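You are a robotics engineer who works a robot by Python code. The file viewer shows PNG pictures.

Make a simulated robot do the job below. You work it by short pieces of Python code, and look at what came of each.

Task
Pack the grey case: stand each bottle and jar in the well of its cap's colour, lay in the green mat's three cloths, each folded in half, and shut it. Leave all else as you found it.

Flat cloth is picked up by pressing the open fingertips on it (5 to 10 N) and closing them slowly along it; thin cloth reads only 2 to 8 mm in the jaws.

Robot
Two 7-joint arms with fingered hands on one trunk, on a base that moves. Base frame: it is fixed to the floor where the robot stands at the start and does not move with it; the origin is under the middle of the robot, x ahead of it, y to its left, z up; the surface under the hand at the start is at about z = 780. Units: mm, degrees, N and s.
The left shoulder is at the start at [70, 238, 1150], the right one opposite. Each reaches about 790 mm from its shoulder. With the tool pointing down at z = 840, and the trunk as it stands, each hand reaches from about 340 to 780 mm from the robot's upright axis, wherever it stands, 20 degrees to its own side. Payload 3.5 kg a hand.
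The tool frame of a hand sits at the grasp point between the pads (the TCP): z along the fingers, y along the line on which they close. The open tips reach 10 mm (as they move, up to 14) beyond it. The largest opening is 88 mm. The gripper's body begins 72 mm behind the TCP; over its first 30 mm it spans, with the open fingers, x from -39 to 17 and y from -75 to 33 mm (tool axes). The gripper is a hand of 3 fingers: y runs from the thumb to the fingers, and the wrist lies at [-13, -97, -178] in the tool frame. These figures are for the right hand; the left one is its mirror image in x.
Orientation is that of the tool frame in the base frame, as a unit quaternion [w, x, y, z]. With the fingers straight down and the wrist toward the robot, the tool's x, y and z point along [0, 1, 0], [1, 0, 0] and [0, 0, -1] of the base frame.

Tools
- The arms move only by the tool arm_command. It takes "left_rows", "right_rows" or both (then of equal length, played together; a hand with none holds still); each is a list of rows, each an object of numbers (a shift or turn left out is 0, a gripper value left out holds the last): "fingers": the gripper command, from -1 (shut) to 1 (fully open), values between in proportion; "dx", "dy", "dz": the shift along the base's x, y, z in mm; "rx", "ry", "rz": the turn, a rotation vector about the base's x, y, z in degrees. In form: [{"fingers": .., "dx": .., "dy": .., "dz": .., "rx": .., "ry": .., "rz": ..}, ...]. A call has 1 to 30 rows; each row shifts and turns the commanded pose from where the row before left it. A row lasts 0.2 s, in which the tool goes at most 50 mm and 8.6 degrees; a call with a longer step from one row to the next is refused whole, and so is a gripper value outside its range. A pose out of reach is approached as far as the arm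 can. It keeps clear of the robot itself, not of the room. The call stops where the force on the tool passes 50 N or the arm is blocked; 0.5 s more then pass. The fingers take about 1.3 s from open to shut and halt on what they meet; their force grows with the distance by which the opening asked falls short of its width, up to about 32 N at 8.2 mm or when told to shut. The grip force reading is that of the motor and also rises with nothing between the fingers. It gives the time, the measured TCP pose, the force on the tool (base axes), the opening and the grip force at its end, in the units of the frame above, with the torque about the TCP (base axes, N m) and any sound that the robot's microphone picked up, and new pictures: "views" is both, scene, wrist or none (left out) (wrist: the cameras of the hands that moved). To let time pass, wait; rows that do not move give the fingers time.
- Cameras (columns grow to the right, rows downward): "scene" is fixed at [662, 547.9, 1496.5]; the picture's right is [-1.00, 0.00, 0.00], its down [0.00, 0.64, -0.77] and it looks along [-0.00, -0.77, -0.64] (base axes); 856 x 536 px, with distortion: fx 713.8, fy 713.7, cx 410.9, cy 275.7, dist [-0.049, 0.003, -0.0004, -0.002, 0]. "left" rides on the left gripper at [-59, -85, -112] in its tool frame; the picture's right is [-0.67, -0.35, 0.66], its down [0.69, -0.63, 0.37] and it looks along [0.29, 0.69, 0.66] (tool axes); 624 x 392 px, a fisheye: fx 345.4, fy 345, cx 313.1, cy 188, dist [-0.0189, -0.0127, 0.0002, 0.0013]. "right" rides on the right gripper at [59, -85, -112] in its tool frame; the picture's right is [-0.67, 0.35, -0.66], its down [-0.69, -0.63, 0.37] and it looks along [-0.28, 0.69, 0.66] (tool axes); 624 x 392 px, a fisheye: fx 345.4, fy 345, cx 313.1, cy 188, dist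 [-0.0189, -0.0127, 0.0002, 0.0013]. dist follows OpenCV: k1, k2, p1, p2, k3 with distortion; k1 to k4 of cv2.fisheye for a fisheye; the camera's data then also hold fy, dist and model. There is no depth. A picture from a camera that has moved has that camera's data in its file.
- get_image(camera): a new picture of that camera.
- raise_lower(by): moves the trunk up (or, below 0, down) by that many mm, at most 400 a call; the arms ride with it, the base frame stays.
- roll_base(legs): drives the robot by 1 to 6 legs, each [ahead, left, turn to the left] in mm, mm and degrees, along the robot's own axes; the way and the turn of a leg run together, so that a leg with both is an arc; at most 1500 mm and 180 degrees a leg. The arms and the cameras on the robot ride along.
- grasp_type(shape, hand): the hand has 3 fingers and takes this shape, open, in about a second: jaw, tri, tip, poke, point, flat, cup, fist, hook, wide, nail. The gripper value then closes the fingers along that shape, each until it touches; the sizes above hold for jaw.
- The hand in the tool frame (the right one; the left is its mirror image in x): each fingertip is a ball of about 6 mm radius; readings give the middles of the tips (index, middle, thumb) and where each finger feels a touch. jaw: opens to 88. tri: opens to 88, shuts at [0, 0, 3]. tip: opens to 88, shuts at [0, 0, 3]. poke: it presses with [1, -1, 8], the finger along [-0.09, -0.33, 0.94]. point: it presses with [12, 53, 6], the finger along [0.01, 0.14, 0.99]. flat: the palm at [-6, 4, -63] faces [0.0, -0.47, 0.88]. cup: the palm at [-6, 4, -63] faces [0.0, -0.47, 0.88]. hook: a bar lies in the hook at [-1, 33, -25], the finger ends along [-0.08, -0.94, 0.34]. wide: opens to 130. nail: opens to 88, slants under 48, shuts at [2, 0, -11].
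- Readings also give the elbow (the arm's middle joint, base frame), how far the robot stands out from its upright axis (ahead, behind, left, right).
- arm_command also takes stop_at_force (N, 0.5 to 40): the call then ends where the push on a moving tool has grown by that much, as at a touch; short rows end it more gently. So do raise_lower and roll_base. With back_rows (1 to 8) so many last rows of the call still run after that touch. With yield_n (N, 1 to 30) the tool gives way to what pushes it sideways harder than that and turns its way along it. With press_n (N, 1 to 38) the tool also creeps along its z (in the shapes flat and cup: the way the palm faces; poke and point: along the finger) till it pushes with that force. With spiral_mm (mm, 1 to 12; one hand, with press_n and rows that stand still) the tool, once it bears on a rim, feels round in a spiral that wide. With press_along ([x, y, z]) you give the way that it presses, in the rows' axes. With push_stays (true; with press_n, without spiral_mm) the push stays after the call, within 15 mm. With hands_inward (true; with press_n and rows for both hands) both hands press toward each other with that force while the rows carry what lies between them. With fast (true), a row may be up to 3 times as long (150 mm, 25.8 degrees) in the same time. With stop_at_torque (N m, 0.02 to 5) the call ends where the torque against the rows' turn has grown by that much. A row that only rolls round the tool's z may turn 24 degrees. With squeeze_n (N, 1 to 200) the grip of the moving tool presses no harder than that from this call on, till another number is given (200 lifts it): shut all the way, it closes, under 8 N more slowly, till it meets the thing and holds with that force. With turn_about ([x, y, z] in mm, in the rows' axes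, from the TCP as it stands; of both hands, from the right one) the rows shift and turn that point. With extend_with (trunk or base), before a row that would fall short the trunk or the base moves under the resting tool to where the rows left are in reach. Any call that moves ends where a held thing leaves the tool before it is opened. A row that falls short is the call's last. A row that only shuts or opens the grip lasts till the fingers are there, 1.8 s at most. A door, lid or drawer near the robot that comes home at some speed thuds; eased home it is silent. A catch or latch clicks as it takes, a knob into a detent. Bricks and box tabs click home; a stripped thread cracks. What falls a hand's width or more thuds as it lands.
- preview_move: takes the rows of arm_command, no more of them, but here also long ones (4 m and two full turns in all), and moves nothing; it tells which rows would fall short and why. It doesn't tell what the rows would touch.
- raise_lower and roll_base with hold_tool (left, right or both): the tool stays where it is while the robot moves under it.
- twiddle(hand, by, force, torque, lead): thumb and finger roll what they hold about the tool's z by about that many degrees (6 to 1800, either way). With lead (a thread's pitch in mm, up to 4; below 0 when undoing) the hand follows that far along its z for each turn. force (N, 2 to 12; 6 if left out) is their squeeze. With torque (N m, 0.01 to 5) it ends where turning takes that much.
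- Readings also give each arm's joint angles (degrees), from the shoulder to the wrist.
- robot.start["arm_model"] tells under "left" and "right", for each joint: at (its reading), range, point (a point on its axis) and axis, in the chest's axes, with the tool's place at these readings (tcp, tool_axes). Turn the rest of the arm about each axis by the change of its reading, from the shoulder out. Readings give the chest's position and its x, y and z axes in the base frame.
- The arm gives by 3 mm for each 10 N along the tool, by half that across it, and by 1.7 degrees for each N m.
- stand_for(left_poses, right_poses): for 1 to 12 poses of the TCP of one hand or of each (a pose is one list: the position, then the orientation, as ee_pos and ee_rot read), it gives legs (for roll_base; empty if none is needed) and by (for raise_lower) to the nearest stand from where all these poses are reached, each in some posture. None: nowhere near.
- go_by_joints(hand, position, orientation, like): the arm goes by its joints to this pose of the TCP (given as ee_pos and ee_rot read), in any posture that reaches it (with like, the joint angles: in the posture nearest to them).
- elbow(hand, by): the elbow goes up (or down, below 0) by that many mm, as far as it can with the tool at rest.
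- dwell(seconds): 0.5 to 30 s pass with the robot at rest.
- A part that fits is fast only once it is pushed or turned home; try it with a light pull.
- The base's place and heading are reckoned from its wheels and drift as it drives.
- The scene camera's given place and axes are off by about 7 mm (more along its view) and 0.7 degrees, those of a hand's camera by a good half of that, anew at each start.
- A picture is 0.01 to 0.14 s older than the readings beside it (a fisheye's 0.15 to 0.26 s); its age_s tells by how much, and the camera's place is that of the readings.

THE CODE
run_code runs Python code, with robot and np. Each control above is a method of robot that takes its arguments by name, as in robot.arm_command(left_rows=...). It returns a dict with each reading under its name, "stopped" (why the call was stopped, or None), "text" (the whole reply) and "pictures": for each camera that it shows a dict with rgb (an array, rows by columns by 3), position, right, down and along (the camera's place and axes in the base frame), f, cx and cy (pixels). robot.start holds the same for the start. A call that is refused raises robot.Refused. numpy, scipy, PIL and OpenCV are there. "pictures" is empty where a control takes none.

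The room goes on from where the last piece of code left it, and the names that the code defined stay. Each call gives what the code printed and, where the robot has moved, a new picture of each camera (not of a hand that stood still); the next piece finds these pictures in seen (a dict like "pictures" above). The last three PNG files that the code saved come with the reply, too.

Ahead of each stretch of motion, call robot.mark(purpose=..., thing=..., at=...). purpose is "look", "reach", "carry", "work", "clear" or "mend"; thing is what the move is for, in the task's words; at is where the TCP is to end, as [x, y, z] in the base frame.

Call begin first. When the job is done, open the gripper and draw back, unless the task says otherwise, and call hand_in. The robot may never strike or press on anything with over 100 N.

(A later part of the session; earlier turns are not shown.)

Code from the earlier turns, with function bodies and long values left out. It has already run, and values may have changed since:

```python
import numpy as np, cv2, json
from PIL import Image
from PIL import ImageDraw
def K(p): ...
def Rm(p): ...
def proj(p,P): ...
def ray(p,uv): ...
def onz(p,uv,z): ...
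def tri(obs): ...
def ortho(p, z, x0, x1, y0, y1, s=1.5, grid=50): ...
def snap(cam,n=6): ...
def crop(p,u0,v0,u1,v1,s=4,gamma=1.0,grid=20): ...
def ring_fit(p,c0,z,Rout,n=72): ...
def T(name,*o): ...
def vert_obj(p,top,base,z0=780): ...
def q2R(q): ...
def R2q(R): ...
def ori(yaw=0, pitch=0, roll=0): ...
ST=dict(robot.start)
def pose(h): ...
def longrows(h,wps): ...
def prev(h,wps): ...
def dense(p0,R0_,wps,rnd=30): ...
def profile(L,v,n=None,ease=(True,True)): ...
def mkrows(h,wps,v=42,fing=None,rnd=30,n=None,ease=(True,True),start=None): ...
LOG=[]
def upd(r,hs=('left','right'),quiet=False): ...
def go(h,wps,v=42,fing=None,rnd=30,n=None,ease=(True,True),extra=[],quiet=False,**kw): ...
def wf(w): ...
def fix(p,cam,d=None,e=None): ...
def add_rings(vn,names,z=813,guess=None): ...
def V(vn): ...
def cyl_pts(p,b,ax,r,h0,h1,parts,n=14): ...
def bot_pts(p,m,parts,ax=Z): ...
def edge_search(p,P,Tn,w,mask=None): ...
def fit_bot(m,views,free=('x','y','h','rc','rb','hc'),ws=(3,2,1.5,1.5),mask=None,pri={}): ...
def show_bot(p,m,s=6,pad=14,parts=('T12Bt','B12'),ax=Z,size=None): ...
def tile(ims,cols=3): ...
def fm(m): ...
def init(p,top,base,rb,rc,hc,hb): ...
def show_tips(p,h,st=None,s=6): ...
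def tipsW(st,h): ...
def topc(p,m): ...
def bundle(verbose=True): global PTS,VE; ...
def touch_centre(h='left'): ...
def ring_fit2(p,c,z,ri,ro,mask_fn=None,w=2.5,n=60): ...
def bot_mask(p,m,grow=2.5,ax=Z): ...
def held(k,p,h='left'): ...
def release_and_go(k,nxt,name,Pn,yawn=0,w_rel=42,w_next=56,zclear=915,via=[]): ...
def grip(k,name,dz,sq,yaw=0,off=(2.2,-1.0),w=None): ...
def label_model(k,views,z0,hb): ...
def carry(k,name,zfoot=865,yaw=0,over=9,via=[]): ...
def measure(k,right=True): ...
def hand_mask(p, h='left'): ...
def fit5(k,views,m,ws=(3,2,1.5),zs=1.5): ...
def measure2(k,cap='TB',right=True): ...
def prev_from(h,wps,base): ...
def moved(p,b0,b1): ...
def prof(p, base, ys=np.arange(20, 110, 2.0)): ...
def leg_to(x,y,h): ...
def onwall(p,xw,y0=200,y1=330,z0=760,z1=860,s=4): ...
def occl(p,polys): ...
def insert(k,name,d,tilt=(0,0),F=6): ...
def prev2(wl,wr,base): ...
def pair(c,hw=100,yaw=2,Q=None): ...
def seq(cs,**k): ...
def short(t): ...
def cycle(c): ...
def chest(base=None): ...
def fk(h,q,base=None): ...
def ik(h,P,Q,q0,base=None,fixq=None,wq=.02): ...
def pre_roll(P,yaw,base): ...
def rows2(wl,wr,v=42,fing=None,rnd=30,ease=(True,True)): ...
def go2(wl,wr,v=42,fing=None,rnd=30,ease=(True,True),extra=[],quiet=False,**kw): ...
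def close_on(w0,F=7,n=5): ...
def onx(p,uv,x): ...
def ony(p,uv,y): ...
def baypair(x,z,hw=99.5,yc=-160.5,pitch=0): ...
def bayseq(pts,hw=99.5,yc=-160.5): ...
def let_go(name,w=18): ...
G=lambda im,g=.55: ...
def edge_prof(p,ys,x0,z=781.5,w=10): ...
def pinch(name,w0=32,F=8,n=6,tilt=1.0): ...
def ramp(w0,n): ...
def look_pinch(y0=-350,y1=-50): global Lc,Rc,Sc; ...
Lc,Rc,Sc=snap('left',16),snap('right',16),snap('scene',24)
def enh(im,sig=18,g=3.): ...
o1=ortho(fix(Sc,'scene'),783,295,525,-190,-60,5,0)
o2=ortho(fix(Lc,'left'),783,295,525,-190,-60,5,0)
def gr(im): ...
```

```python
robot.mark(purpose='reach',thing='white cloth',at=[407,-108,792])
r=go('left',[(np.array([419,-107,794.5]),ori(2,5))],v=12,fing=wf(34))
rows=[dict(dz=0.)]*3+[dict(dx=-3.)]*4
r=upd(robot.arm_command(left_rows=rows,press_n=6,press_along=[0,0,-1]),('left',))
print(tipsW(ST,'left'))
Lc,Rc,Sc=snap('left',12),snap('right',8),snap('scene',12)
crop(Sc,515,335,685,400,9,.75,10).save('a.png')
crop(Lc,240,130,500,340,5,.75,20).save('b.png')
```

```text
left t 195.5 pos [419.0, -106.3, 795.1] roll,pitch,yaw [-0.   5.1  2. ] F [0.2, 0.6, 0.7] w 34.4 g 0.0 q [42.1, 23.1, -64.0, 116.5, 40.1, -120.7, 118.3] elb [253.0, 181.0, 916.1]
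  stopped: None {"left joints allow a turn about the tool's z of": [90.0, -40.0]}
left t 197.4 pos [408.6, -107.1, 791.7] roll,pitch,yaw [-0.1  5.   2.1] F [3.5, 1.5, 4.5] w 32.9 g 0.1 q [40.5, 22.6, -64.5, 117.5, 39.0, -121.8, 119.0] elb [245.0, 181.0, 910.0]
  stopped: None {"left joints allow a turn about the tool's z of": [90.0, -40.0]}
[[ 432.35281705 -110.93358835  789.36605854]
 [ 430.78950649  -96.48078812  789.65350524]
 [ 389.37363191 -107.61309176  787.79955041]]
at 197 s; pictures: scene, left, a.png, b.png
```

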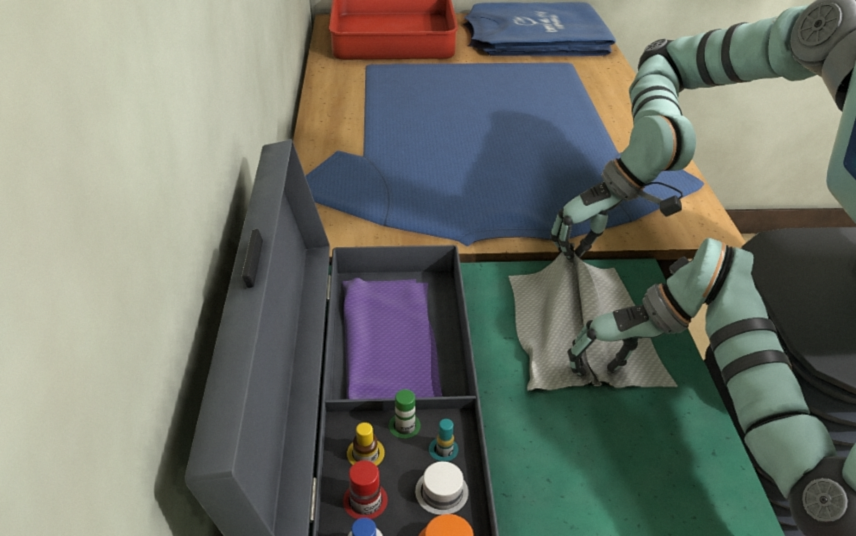

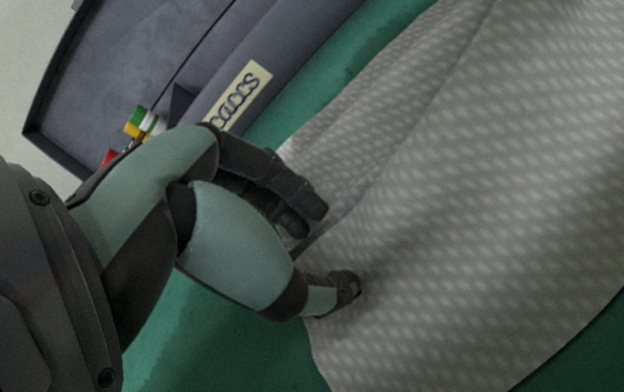

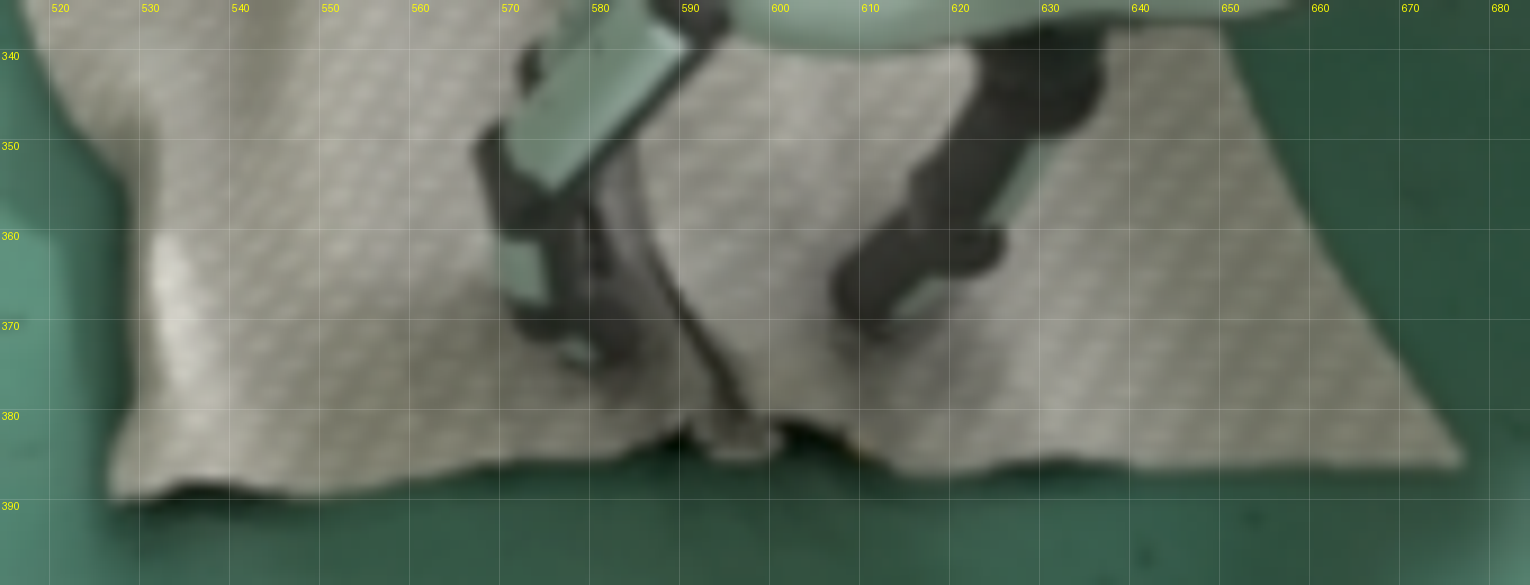

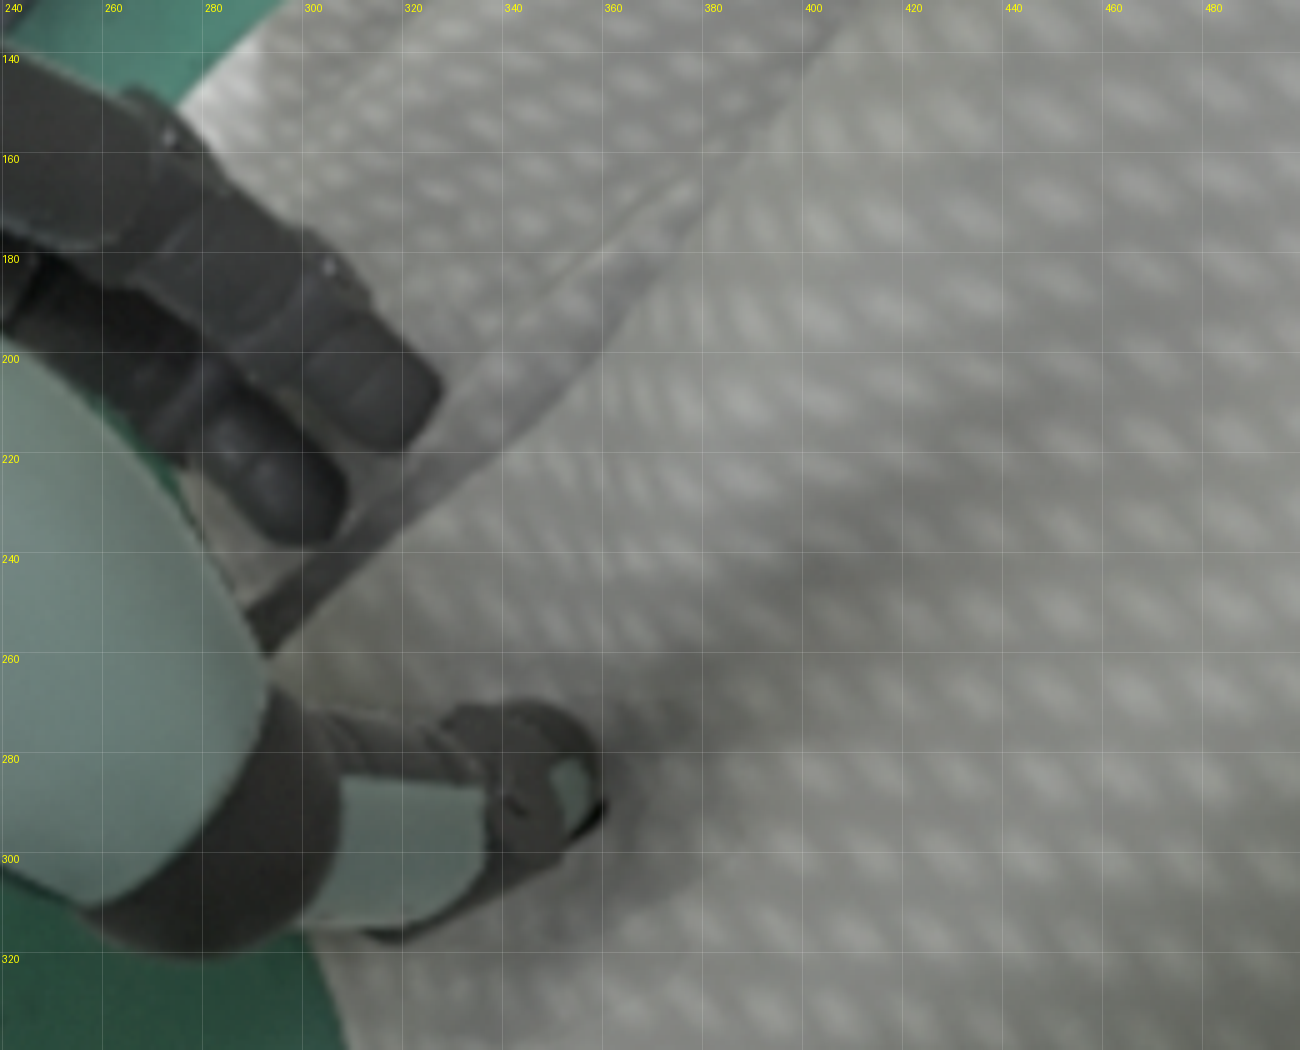

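```python
robot.mark(purpose='reach',thing='white cloth',at=[402,-107,792])
rows=[dict(dx=-3.,fingers=-1.),dict(dx=-3.,dz=.3),dict(dx=-1.),dict(dx=0.),dict(dx=0.),dict(dx=0.)]
r=upd(robot.arm_command(left_rows=rows,squeeze_n=12),('left',))
print(tipsW(ST,'left'),ST['left_fingertips'])
Lc,Rc,Sc=snap('left',12),snap('right',8),snap('scene',12)
crop(Sc,515,335,685,400,9,.75,10).save('a.png')
crop(Lc,240,130,500,340,5,.75,20).save('b.png')
```

```text
left t 199.1 pos [401.0, -107.4, 792.2] roll,pitch,yaw [-0.2  5.1  2.1] F [0.7, -0.4, 7.5] w 0.0 g 11.2 q [39.4, 22.3, -64.7, 118.7, 38.7, -123.1, 119.4] elb [240.0, 180.0, 906.0]
  stopped: None {'left_mean force': [-0.01, -0.21, 6.39], 'right_mean force': [1.43, 0.56, -0.8], "left joints allow a turn about the tool's z of": [90.0, -40.0]}
[[ 404.2322997  -112.39283563  789.57629442]
 [ 402.99114507  -99.13460926  787.86195237]
 [ 387.73719114 -107.60002242  787.80137611]] [[-5.1, 2.8, 2.9], [8.2, 1.9, 4.5], [0.3, -13.6, 3.2]]
at 200 s; pictures: scene, left, a.png, b.png
```

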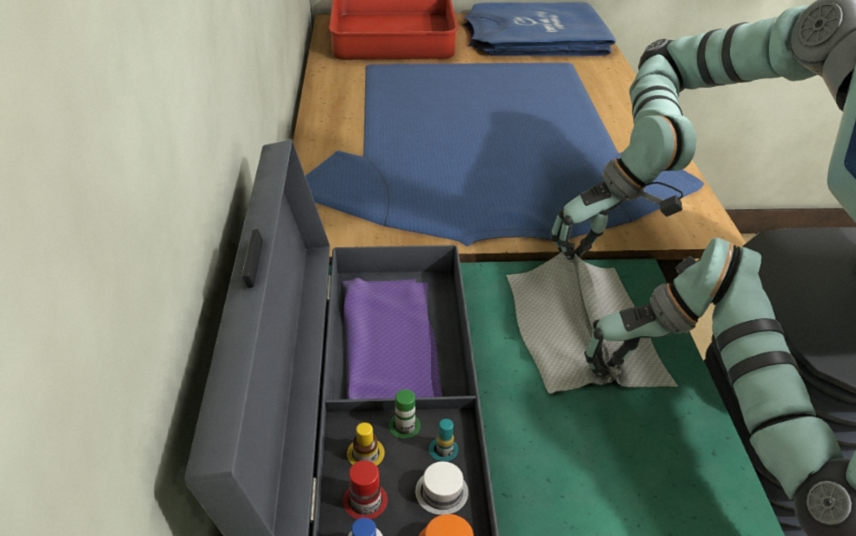

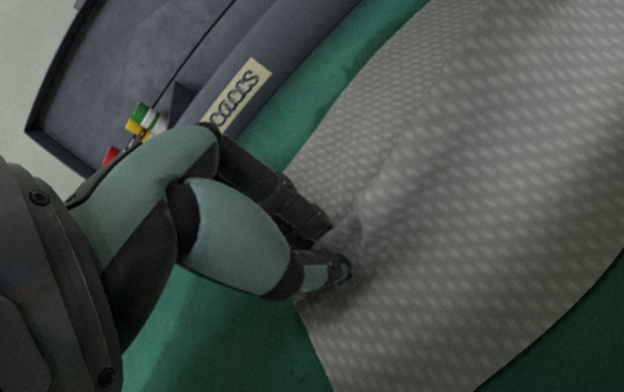

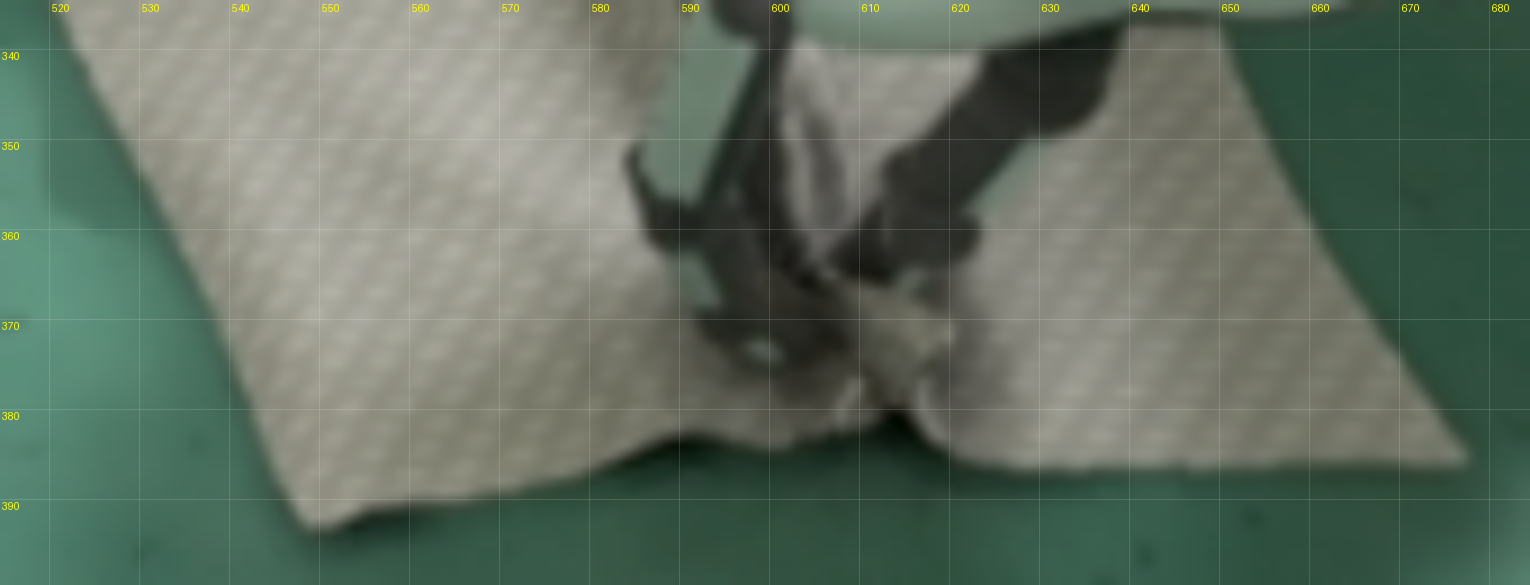

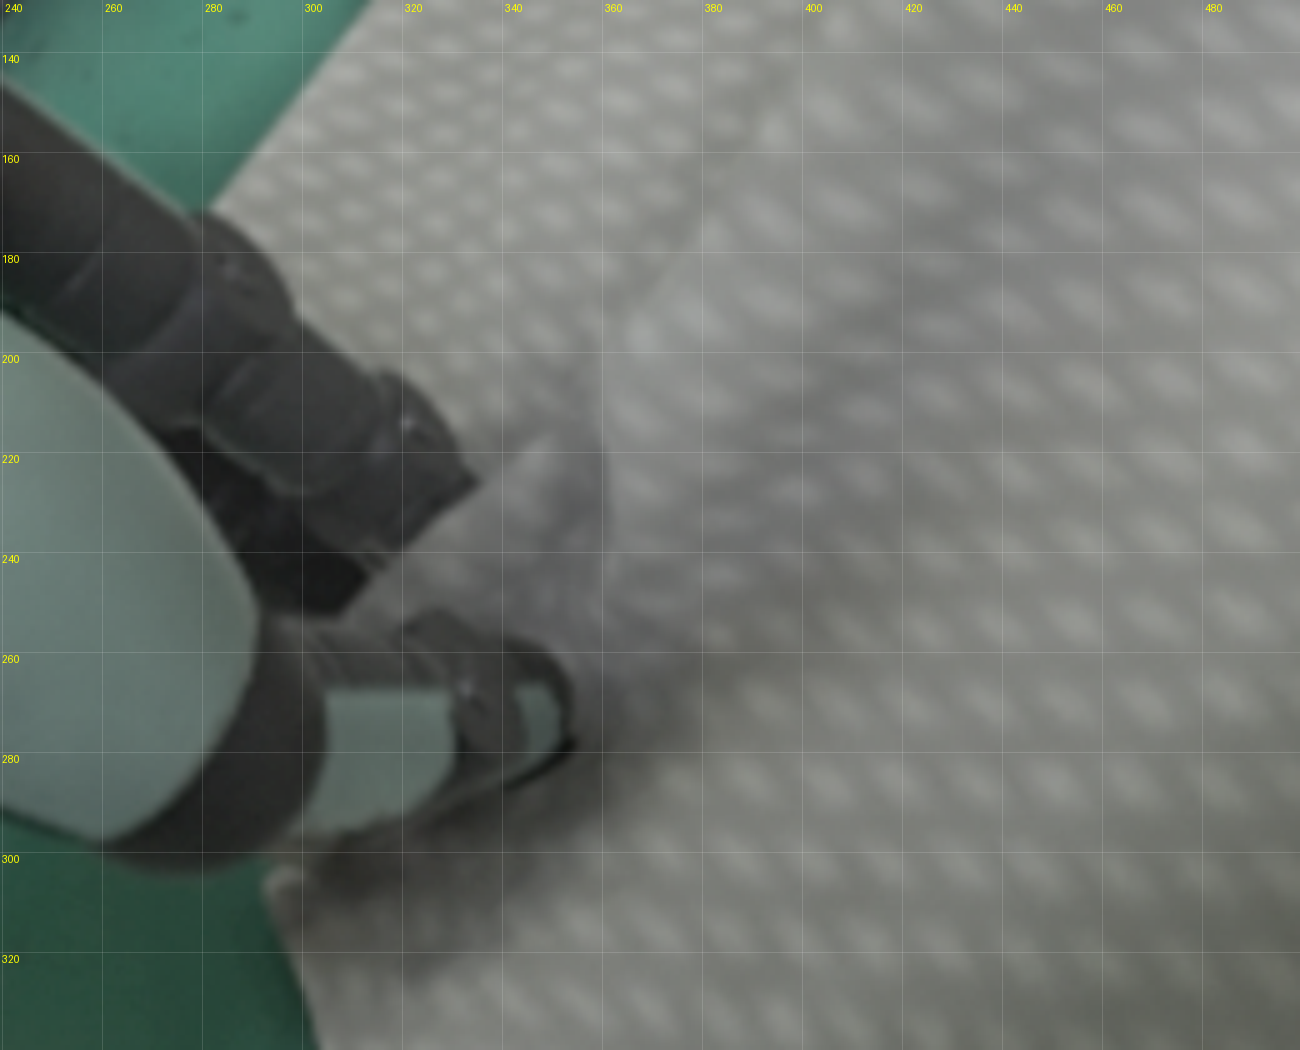

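```python
robot.mark(purpose='carry',thing='white cloth',at=[412,-106,925])
r=go('left',[(np.array([406,-106,835.]),ori(2,1))],v=15,ease=(True,False))
Lc,Rc,Sc=snap('left',6),snap('right',6),snap('scene',6)
crop(Sc,500,230,700,410,5,.75,10).save('a.png')
print(ST['left_fingertips'])
```

```text
left t 200.8 pos [405.4, -105.2, 833.0] roll,pitch,yaw [0.1 1.2 1.7] F [0.0, -0.2, 0.2] w 0.0 g 12.2 q [39.4, 19.1, -55.6, 122.0, 51.2, -134.7, 118.3] elb [243.0, 166.0, 904.1]
  stopped: None {"left joints allow a turn about the tool's z of": [330.0, -30.0]}
[[-7.9, 3.3, 2.7], [8.2, 2.5, 3.5], [-2.3, -8.6, 3.4]]
at 201 s; pictures: scene, left, a.png
```

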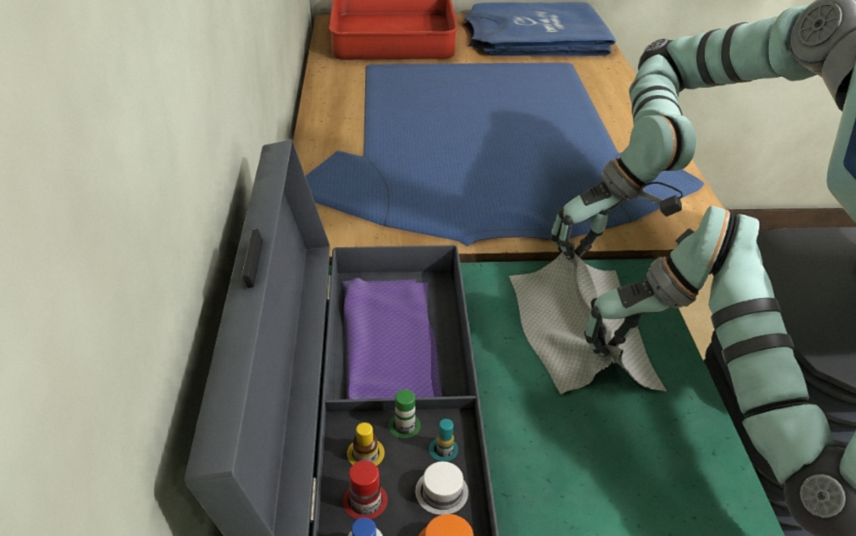

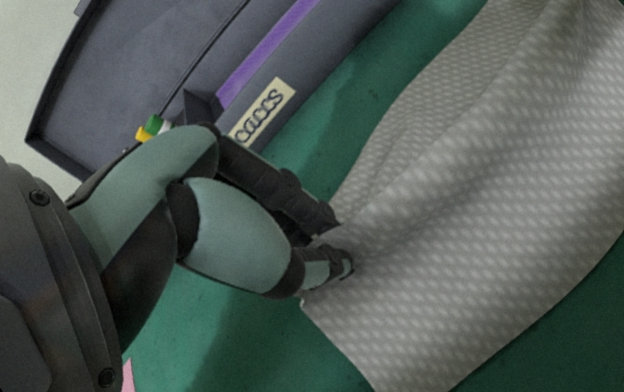

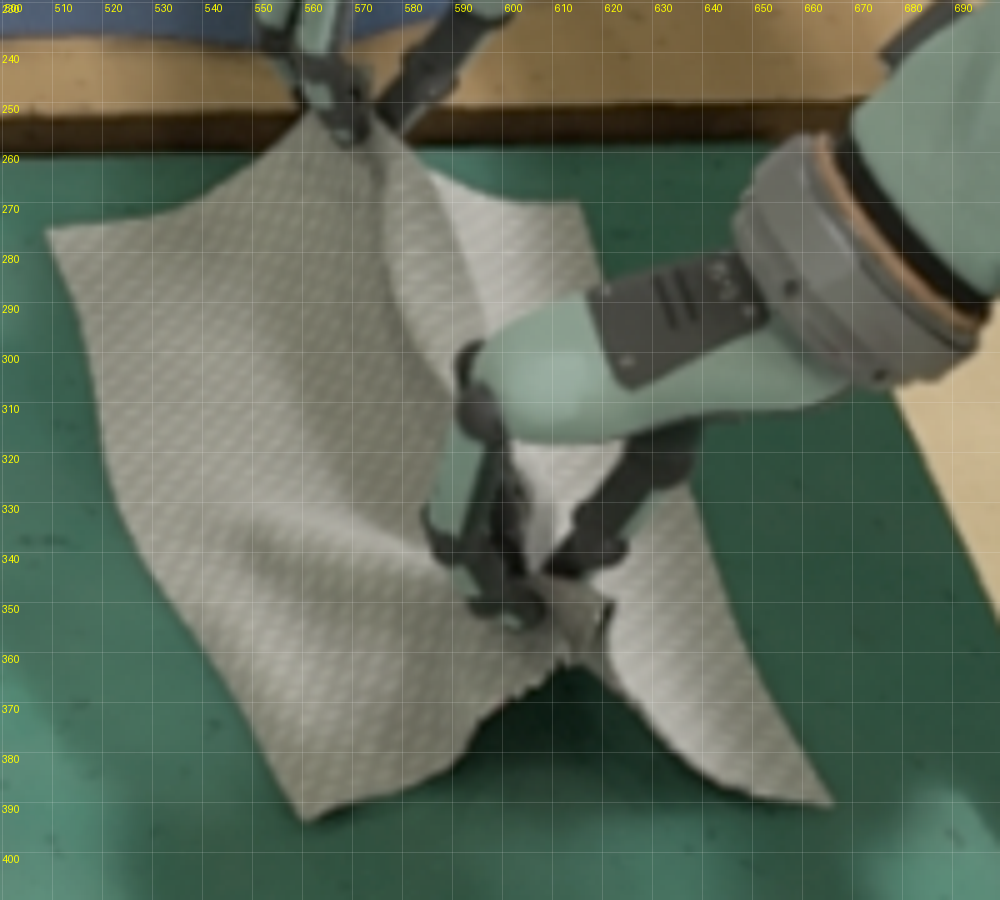

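```python
robot.mark(purpose='carry',thing='white cloth',at=[425,-100,940])
wl,wr=seq([(409,-201,905),(428,-196,942)],hw=97,yaw=0)
wl=[(P,ori(2)) for P,Q in wl]; wr=[(P,ori(2)) for P,Q in wr]
print(prev2(wl,wr,ST['robot x, y, heading']))
r=go2(wl,wr,v=20,rnd=30)
Lc,Rc,Sc=snap('left',8),snap('right',8),snap('scene',8)
crop(Sc,500,160,700,400,5,.7,10).save('a.png')
tile([crop(Lc,240,0,624,392,2,.75,20),crop(Rc,0,0,384,392,2,.75,20)]).save('b.png')
print(ST['left_fingertips'],ST['right_fingertips'])
```

```text
every row is in reach
left t 203.6 pos [427.6, -99.6, 941.9] roll,pitch,yaw [ 0.2 -0.3  2.3] F [0.6, 0.3, -2.4] w 0.0 g 12.1 q [80.8, 36.4, -69.6, 126.4, 91.1, -129.4, 146.3] elb [365.0, 194.0, 1104.0]
right t 203.6 pos [427.8, -293.0, 941.6] roll,pitch,yaw [-0.   0.3  2.3] F [1.3, -0.8, -1.6] w 8.1 g 12.0 q [52.8, 61.4, -44.8, 141.7, 81.9, -118.8, 117.7] elb [280.1, -586.0, 1064.0]
  stopped: None {"left joints allow a turn about the tool's z of": [170.0, -20.0], "right joints allow a turn about the tool's z of": [30.0, -160.0]}
[[-7.9, 3.3, 2.7], [8.2, 2.5, 3.5], [-2.3, -8.6, 3.4]] [[4.6, 7.5, 3.0], [-8.9, 8.1, 3.0], [1.3, -3.2, -0.5]]
at 204 s; pictures: scene, right, left, a.png, b.png
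```

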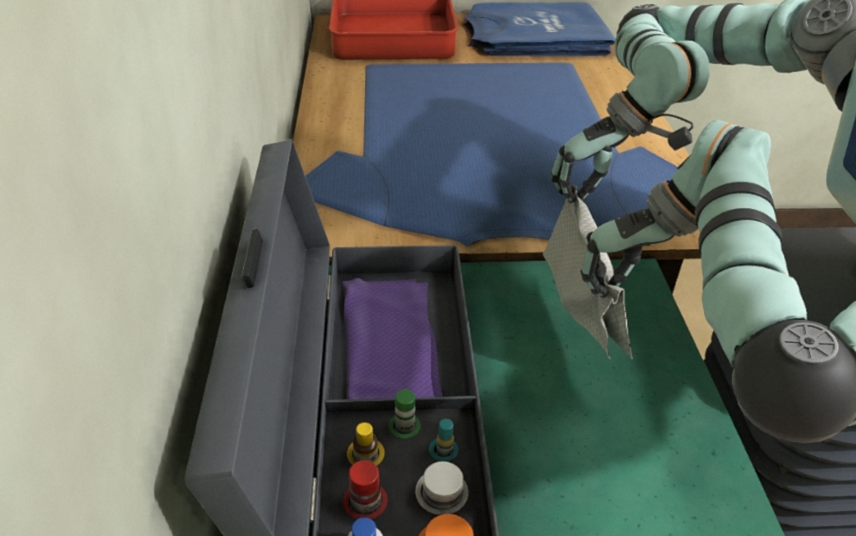

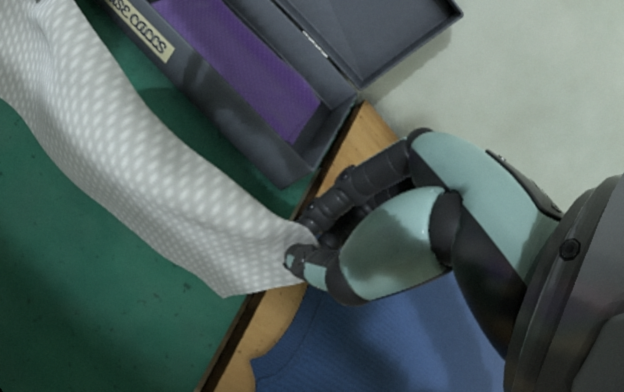

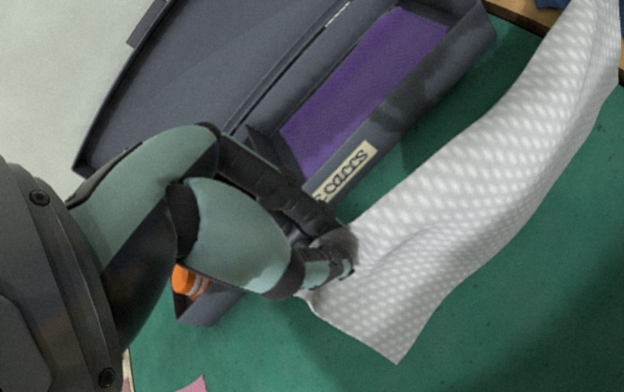

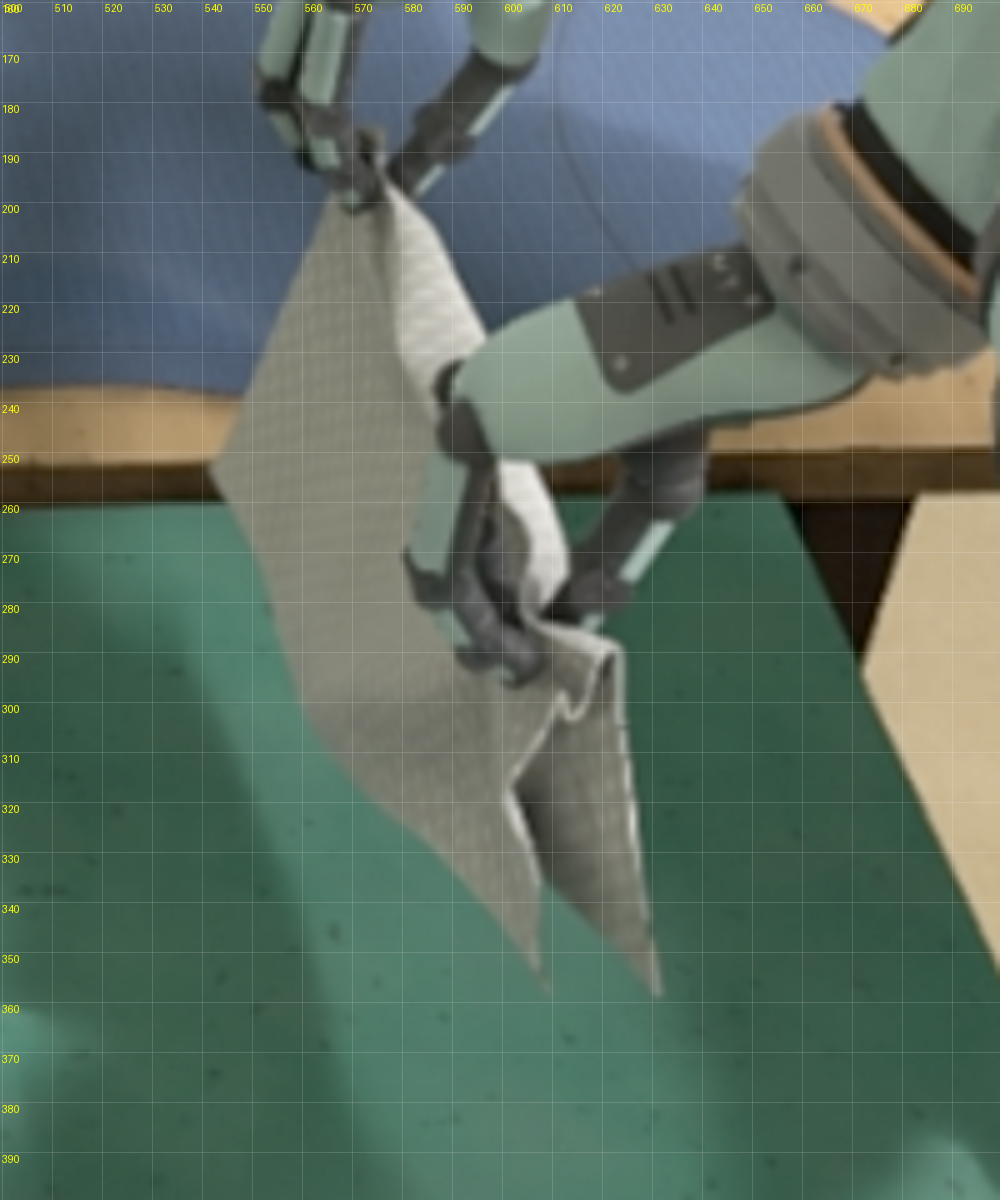

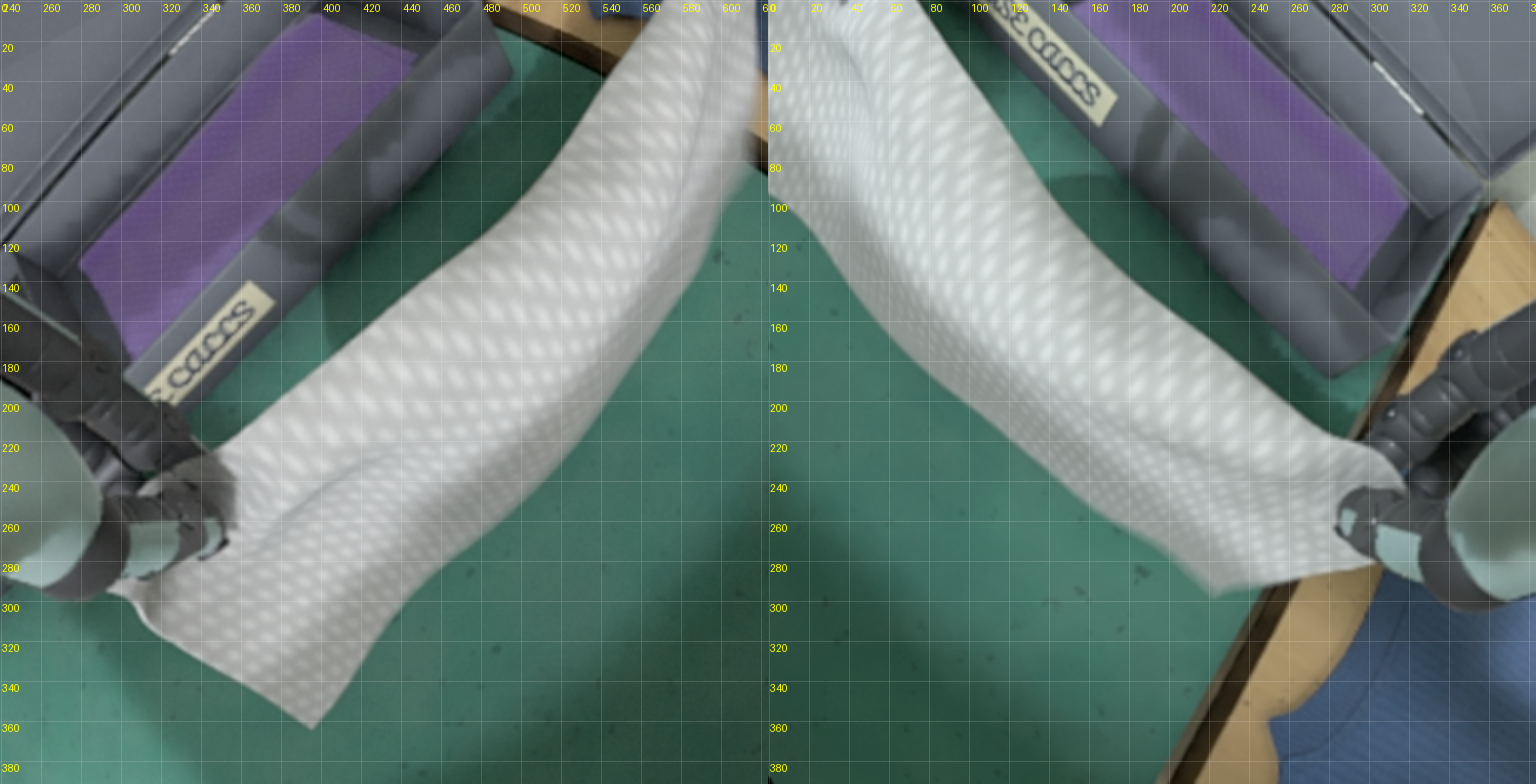

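```python
S_,L_,R_=fix(Sc,'scene'),fix(Lc,'left'),fix(Rc,'right')
print('NL',tri([(S_,(631.5,358.5)),(L_,(395,364))]))
for nm,p,uv in (('FL',S_,(609.5,358)),('FR',S_,(541.5,253)),('NR',R_,(222,297))):
    print(nm,[np.round(onz(p,uv,z),0) for z in (820,830,840,850)])
```

```text
NL (array([385.59012657, -63.48884417, 853.40471961]), [array([0.5, 0.2]), array([-0.1, -1. ])])
FL [array([401., -96., 820.]), array([405., -87., 830.]), array([409., -77., 840.]), array([412., -68., 850.])]
FR [array([ 460., -316.,  820.]), array([ 463., -304.,  830.]), array([ 466., -291.,  840.]), array([ 469., -278.,  850.])]
NR [array([ 437., -311.,  820.]), array([ 433., -308.,  830.]), array([ 429., -305.,  840.]), array([ 424., -302.,  850.])]
at 204 s; pictures: none, as the robot has not moved
```

```python
robot.mark(purpose='carry',thing='white cloth',at=[645,-74,905])
wl=[(np.array([500,-88,975.]),ori(2)),(np.array([642,-74,972.]),ori(0)),(np.array([644,-74,908.]),ori(0))]
wr=[(np.array([490,-281,978.]),ori(2)),(np.array([610,-264,976.]),ori(0)),(np.array([610,-264,924.]),ori(0))]
print(prev2(wl,wr,ST['robot x, y, heading']))
r=go2(wl,wr,v=26,rnd=25)
Lc,Rc,Sc=snap('left',8),snap('right',8),snap('scene',8)
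crop(Sc,330,170,530,420,5,.7,10).save('a.png')
tile([crop(Lc,240,0,624,392,2,.75,20),crop(Rc,0,0,384,392,2,.75,20)]).save('b.png')
```

```text
every row is in reach
left t 207.5 pos [644.4, -73.3, 907.4] roll,pitch,yaw [-0.3  0.  -0.3] F [0.2, -0.3, 0.5] w 0.0 g 12.2 q [75.2, 28.3, -56.7, 76.7, 65.0, -89.8, 85.3] elb [363.0, 164.0, 1068.0]
right t 207.5 pos [610.5, -263.7, 924.1] roll,pitch,yaw [-0.2  0.1 -0.2] F [1.6, -0.3, -1.3] w 8.1 g 12.0 q [62.5, 42.5, -44.4, 97.3, 68.5, -101.1, 87.5] elb [340.0, -500.0, 1044.0]
  stopped: None {"left joints allow a turn about the tool's z of": [90.0, -70.0], "right joints allow a turn about the tool's z of": [60.0, -120.0]}
at 208 s; pictures: scene, right, left, a.png, b.png
```

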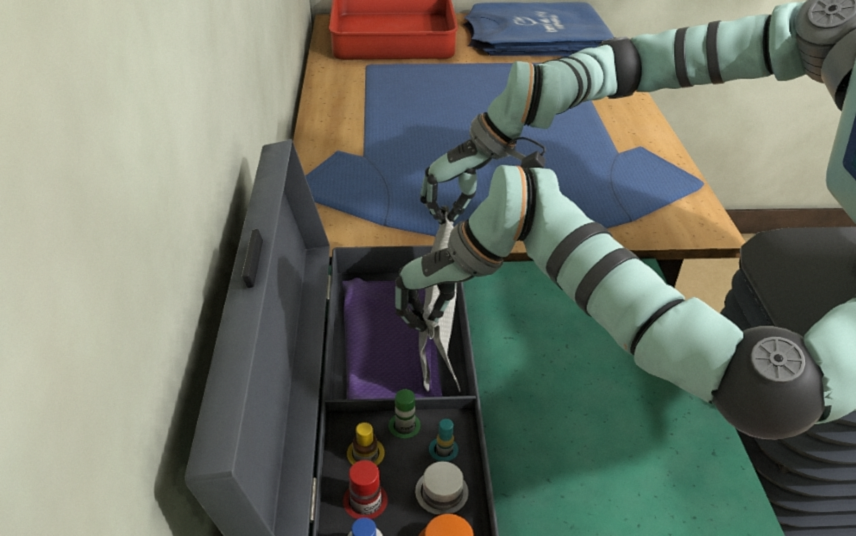

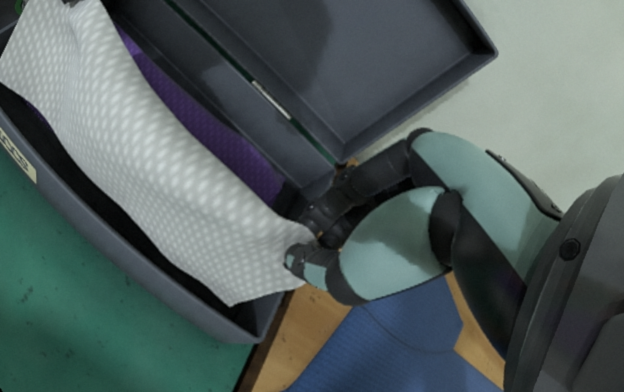

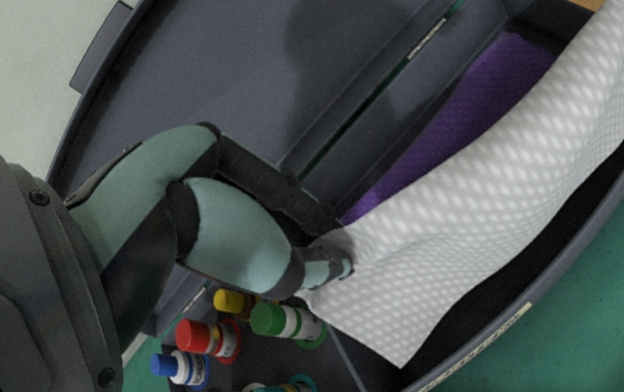

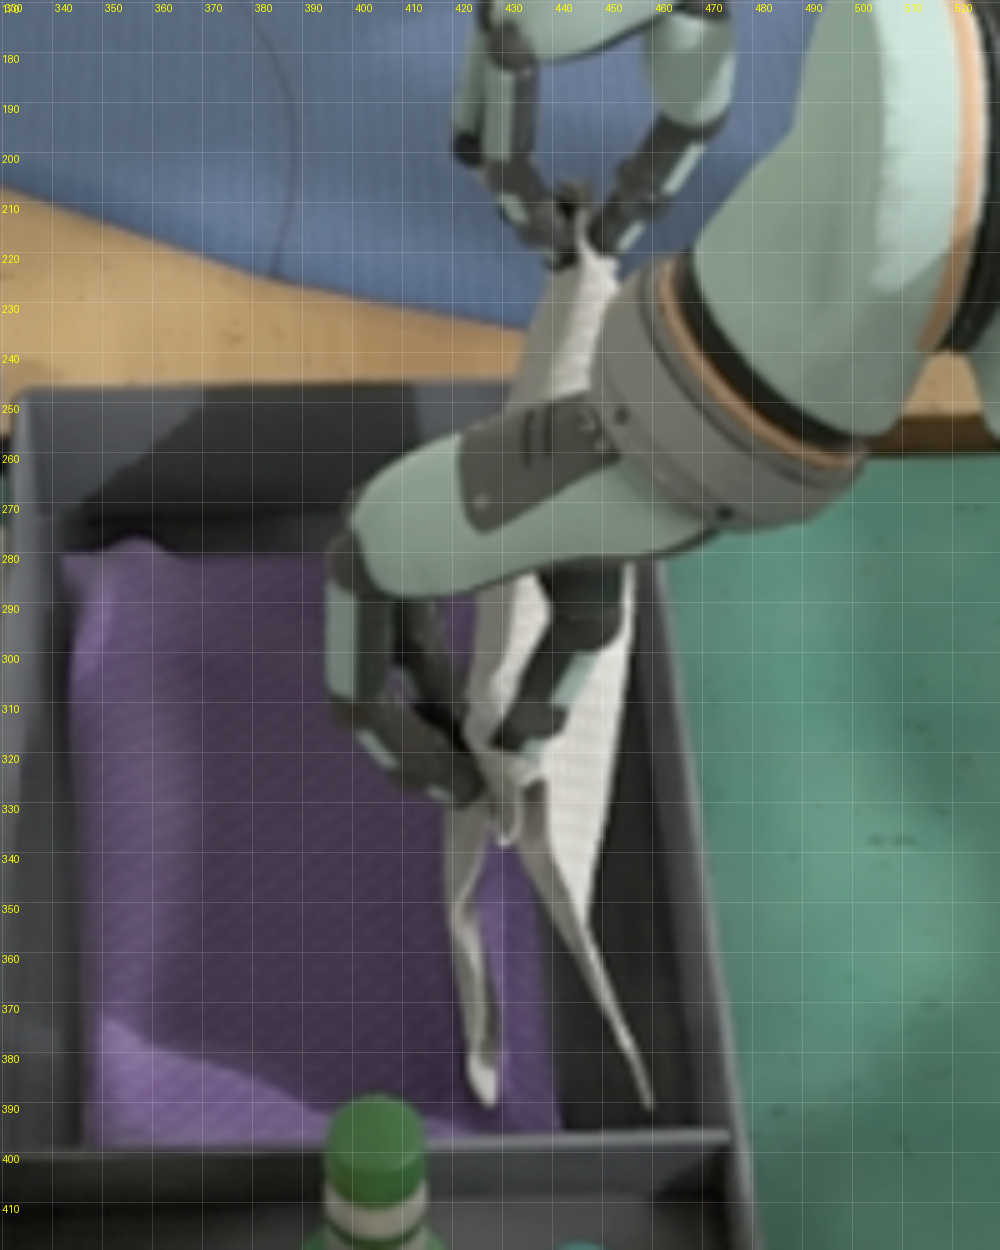

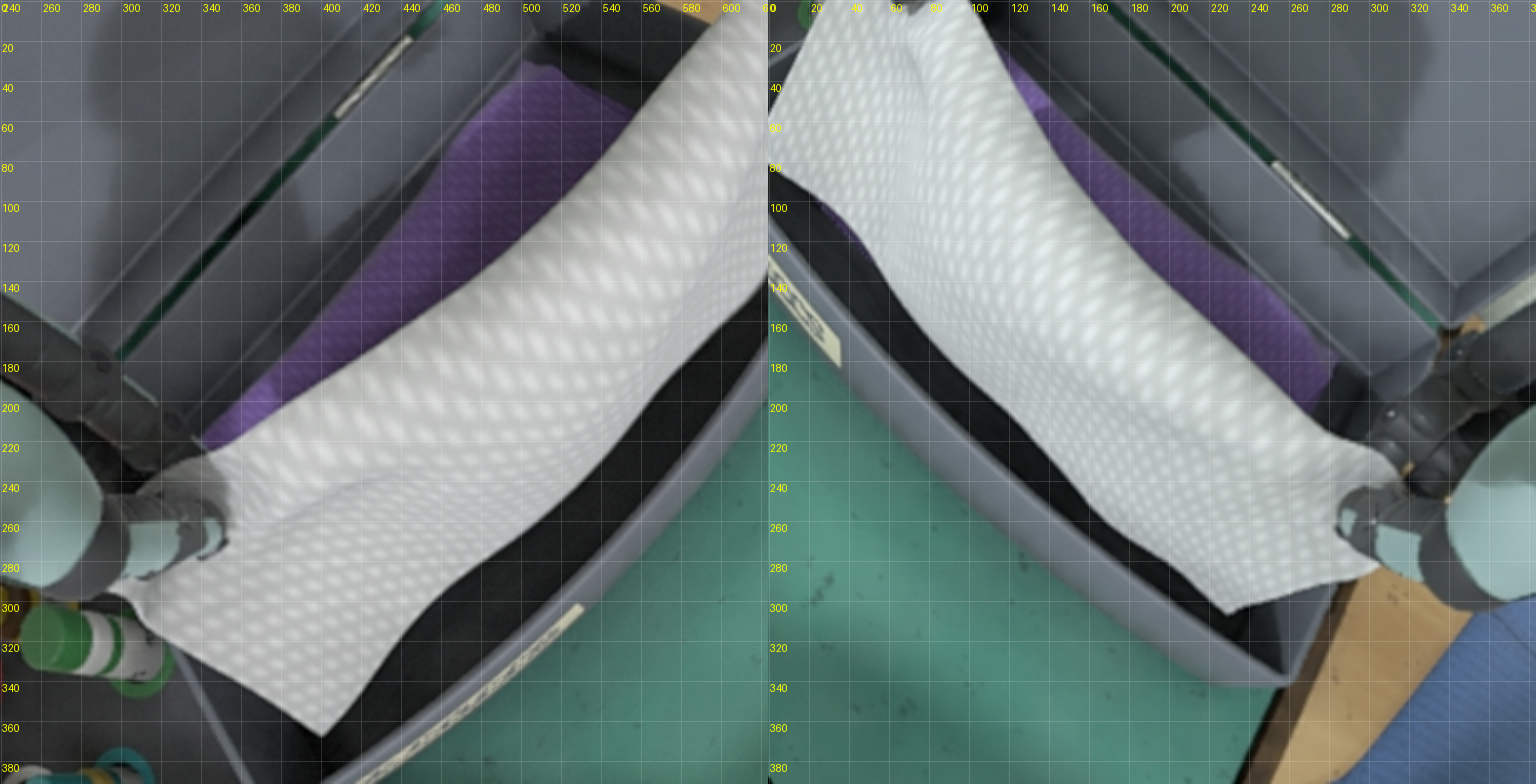

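```python
S_,L_,R_=fix(Sc,'scene'),fix(Lc,'left'),fix(Rc,'right')
print('NL',tri([(S_,(459.5,391)),(L_,(400.5,368))]),'NR',onz(R_,(229,306),813),'FL',onz(S_,(427,390),815))
robot.mark(purpose='carry',thing='white cloth',at=[700,-71,832])
wl=[(np.array([638,-74,893.]),ori(0)),(np.array([639,-74,879.]),ori(0)),(np.array([660,-73,866.]),ori(1)),(np.array([683,-72,848.]),ori(2)),(np.array([700,-71,832.]),ori(2,1))]
wr=[(np.array([605,-264,912.]),ori(0)),(np.array([620,-264,905.]),ori(0)),(np.array([650,-264,893.]),ori(1)),(np.array([688,-264,866.]),ori(2)),(np.array([714,-264,838.]),ori(2,1))]
r=go2(wl,wr,v=13,rnd=12)
Lc,Rc,Sc=snap('left',8),snap('right',8),snap('scene',8)
crop(Sc,310,190,510,420,5,.7,10).save('a.png')
tile([crop(Lc,240,0,624,392,2,.75,20),crop(Rc,0,0,384,392,2,.75,20)]).save('b.png')
```

```text
NL (array([599.42757344, -38.80421367, 820.16790148]), [array([0.3, 0.1]), array([-0.2, -0.6])]) NR [ 611.56101647 -287.67584029  813.        ] FL [639.97606467 -44.75097034 815.        ]
left t 211.4 pos [699.5, -71.8, 832.7] roll,pitch,yaw [0.2 0.9 2.3] F [0.8, 0.5, -0.6] w 0.0 g 12.0 q [76.1, 16.5, -59.5, 47.5, 54.8, -68.7, 72.2] elb [364.0, 103.0, 1053.0]
right t 211.4 pos [713.9, -264.5, 838.7] roll,pitch,yaw [0.4 0.7 2.1] F [1.7, -0.9, -0.4] w 8.1 g 11.8 q [67.3, 28.6, -47.3, 56.9, 55.8, -68.8, 58.6] elb [363.0, -426.0, 1035.0]
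  stopped: None {"left joints allow a turn about the tool's z of": [50.0, -30.0], "right joints allow a turn about the tool's z of": [50.0, -50.0]}
at 211 s; pictures: scene, right, left, a.png, b.png
```

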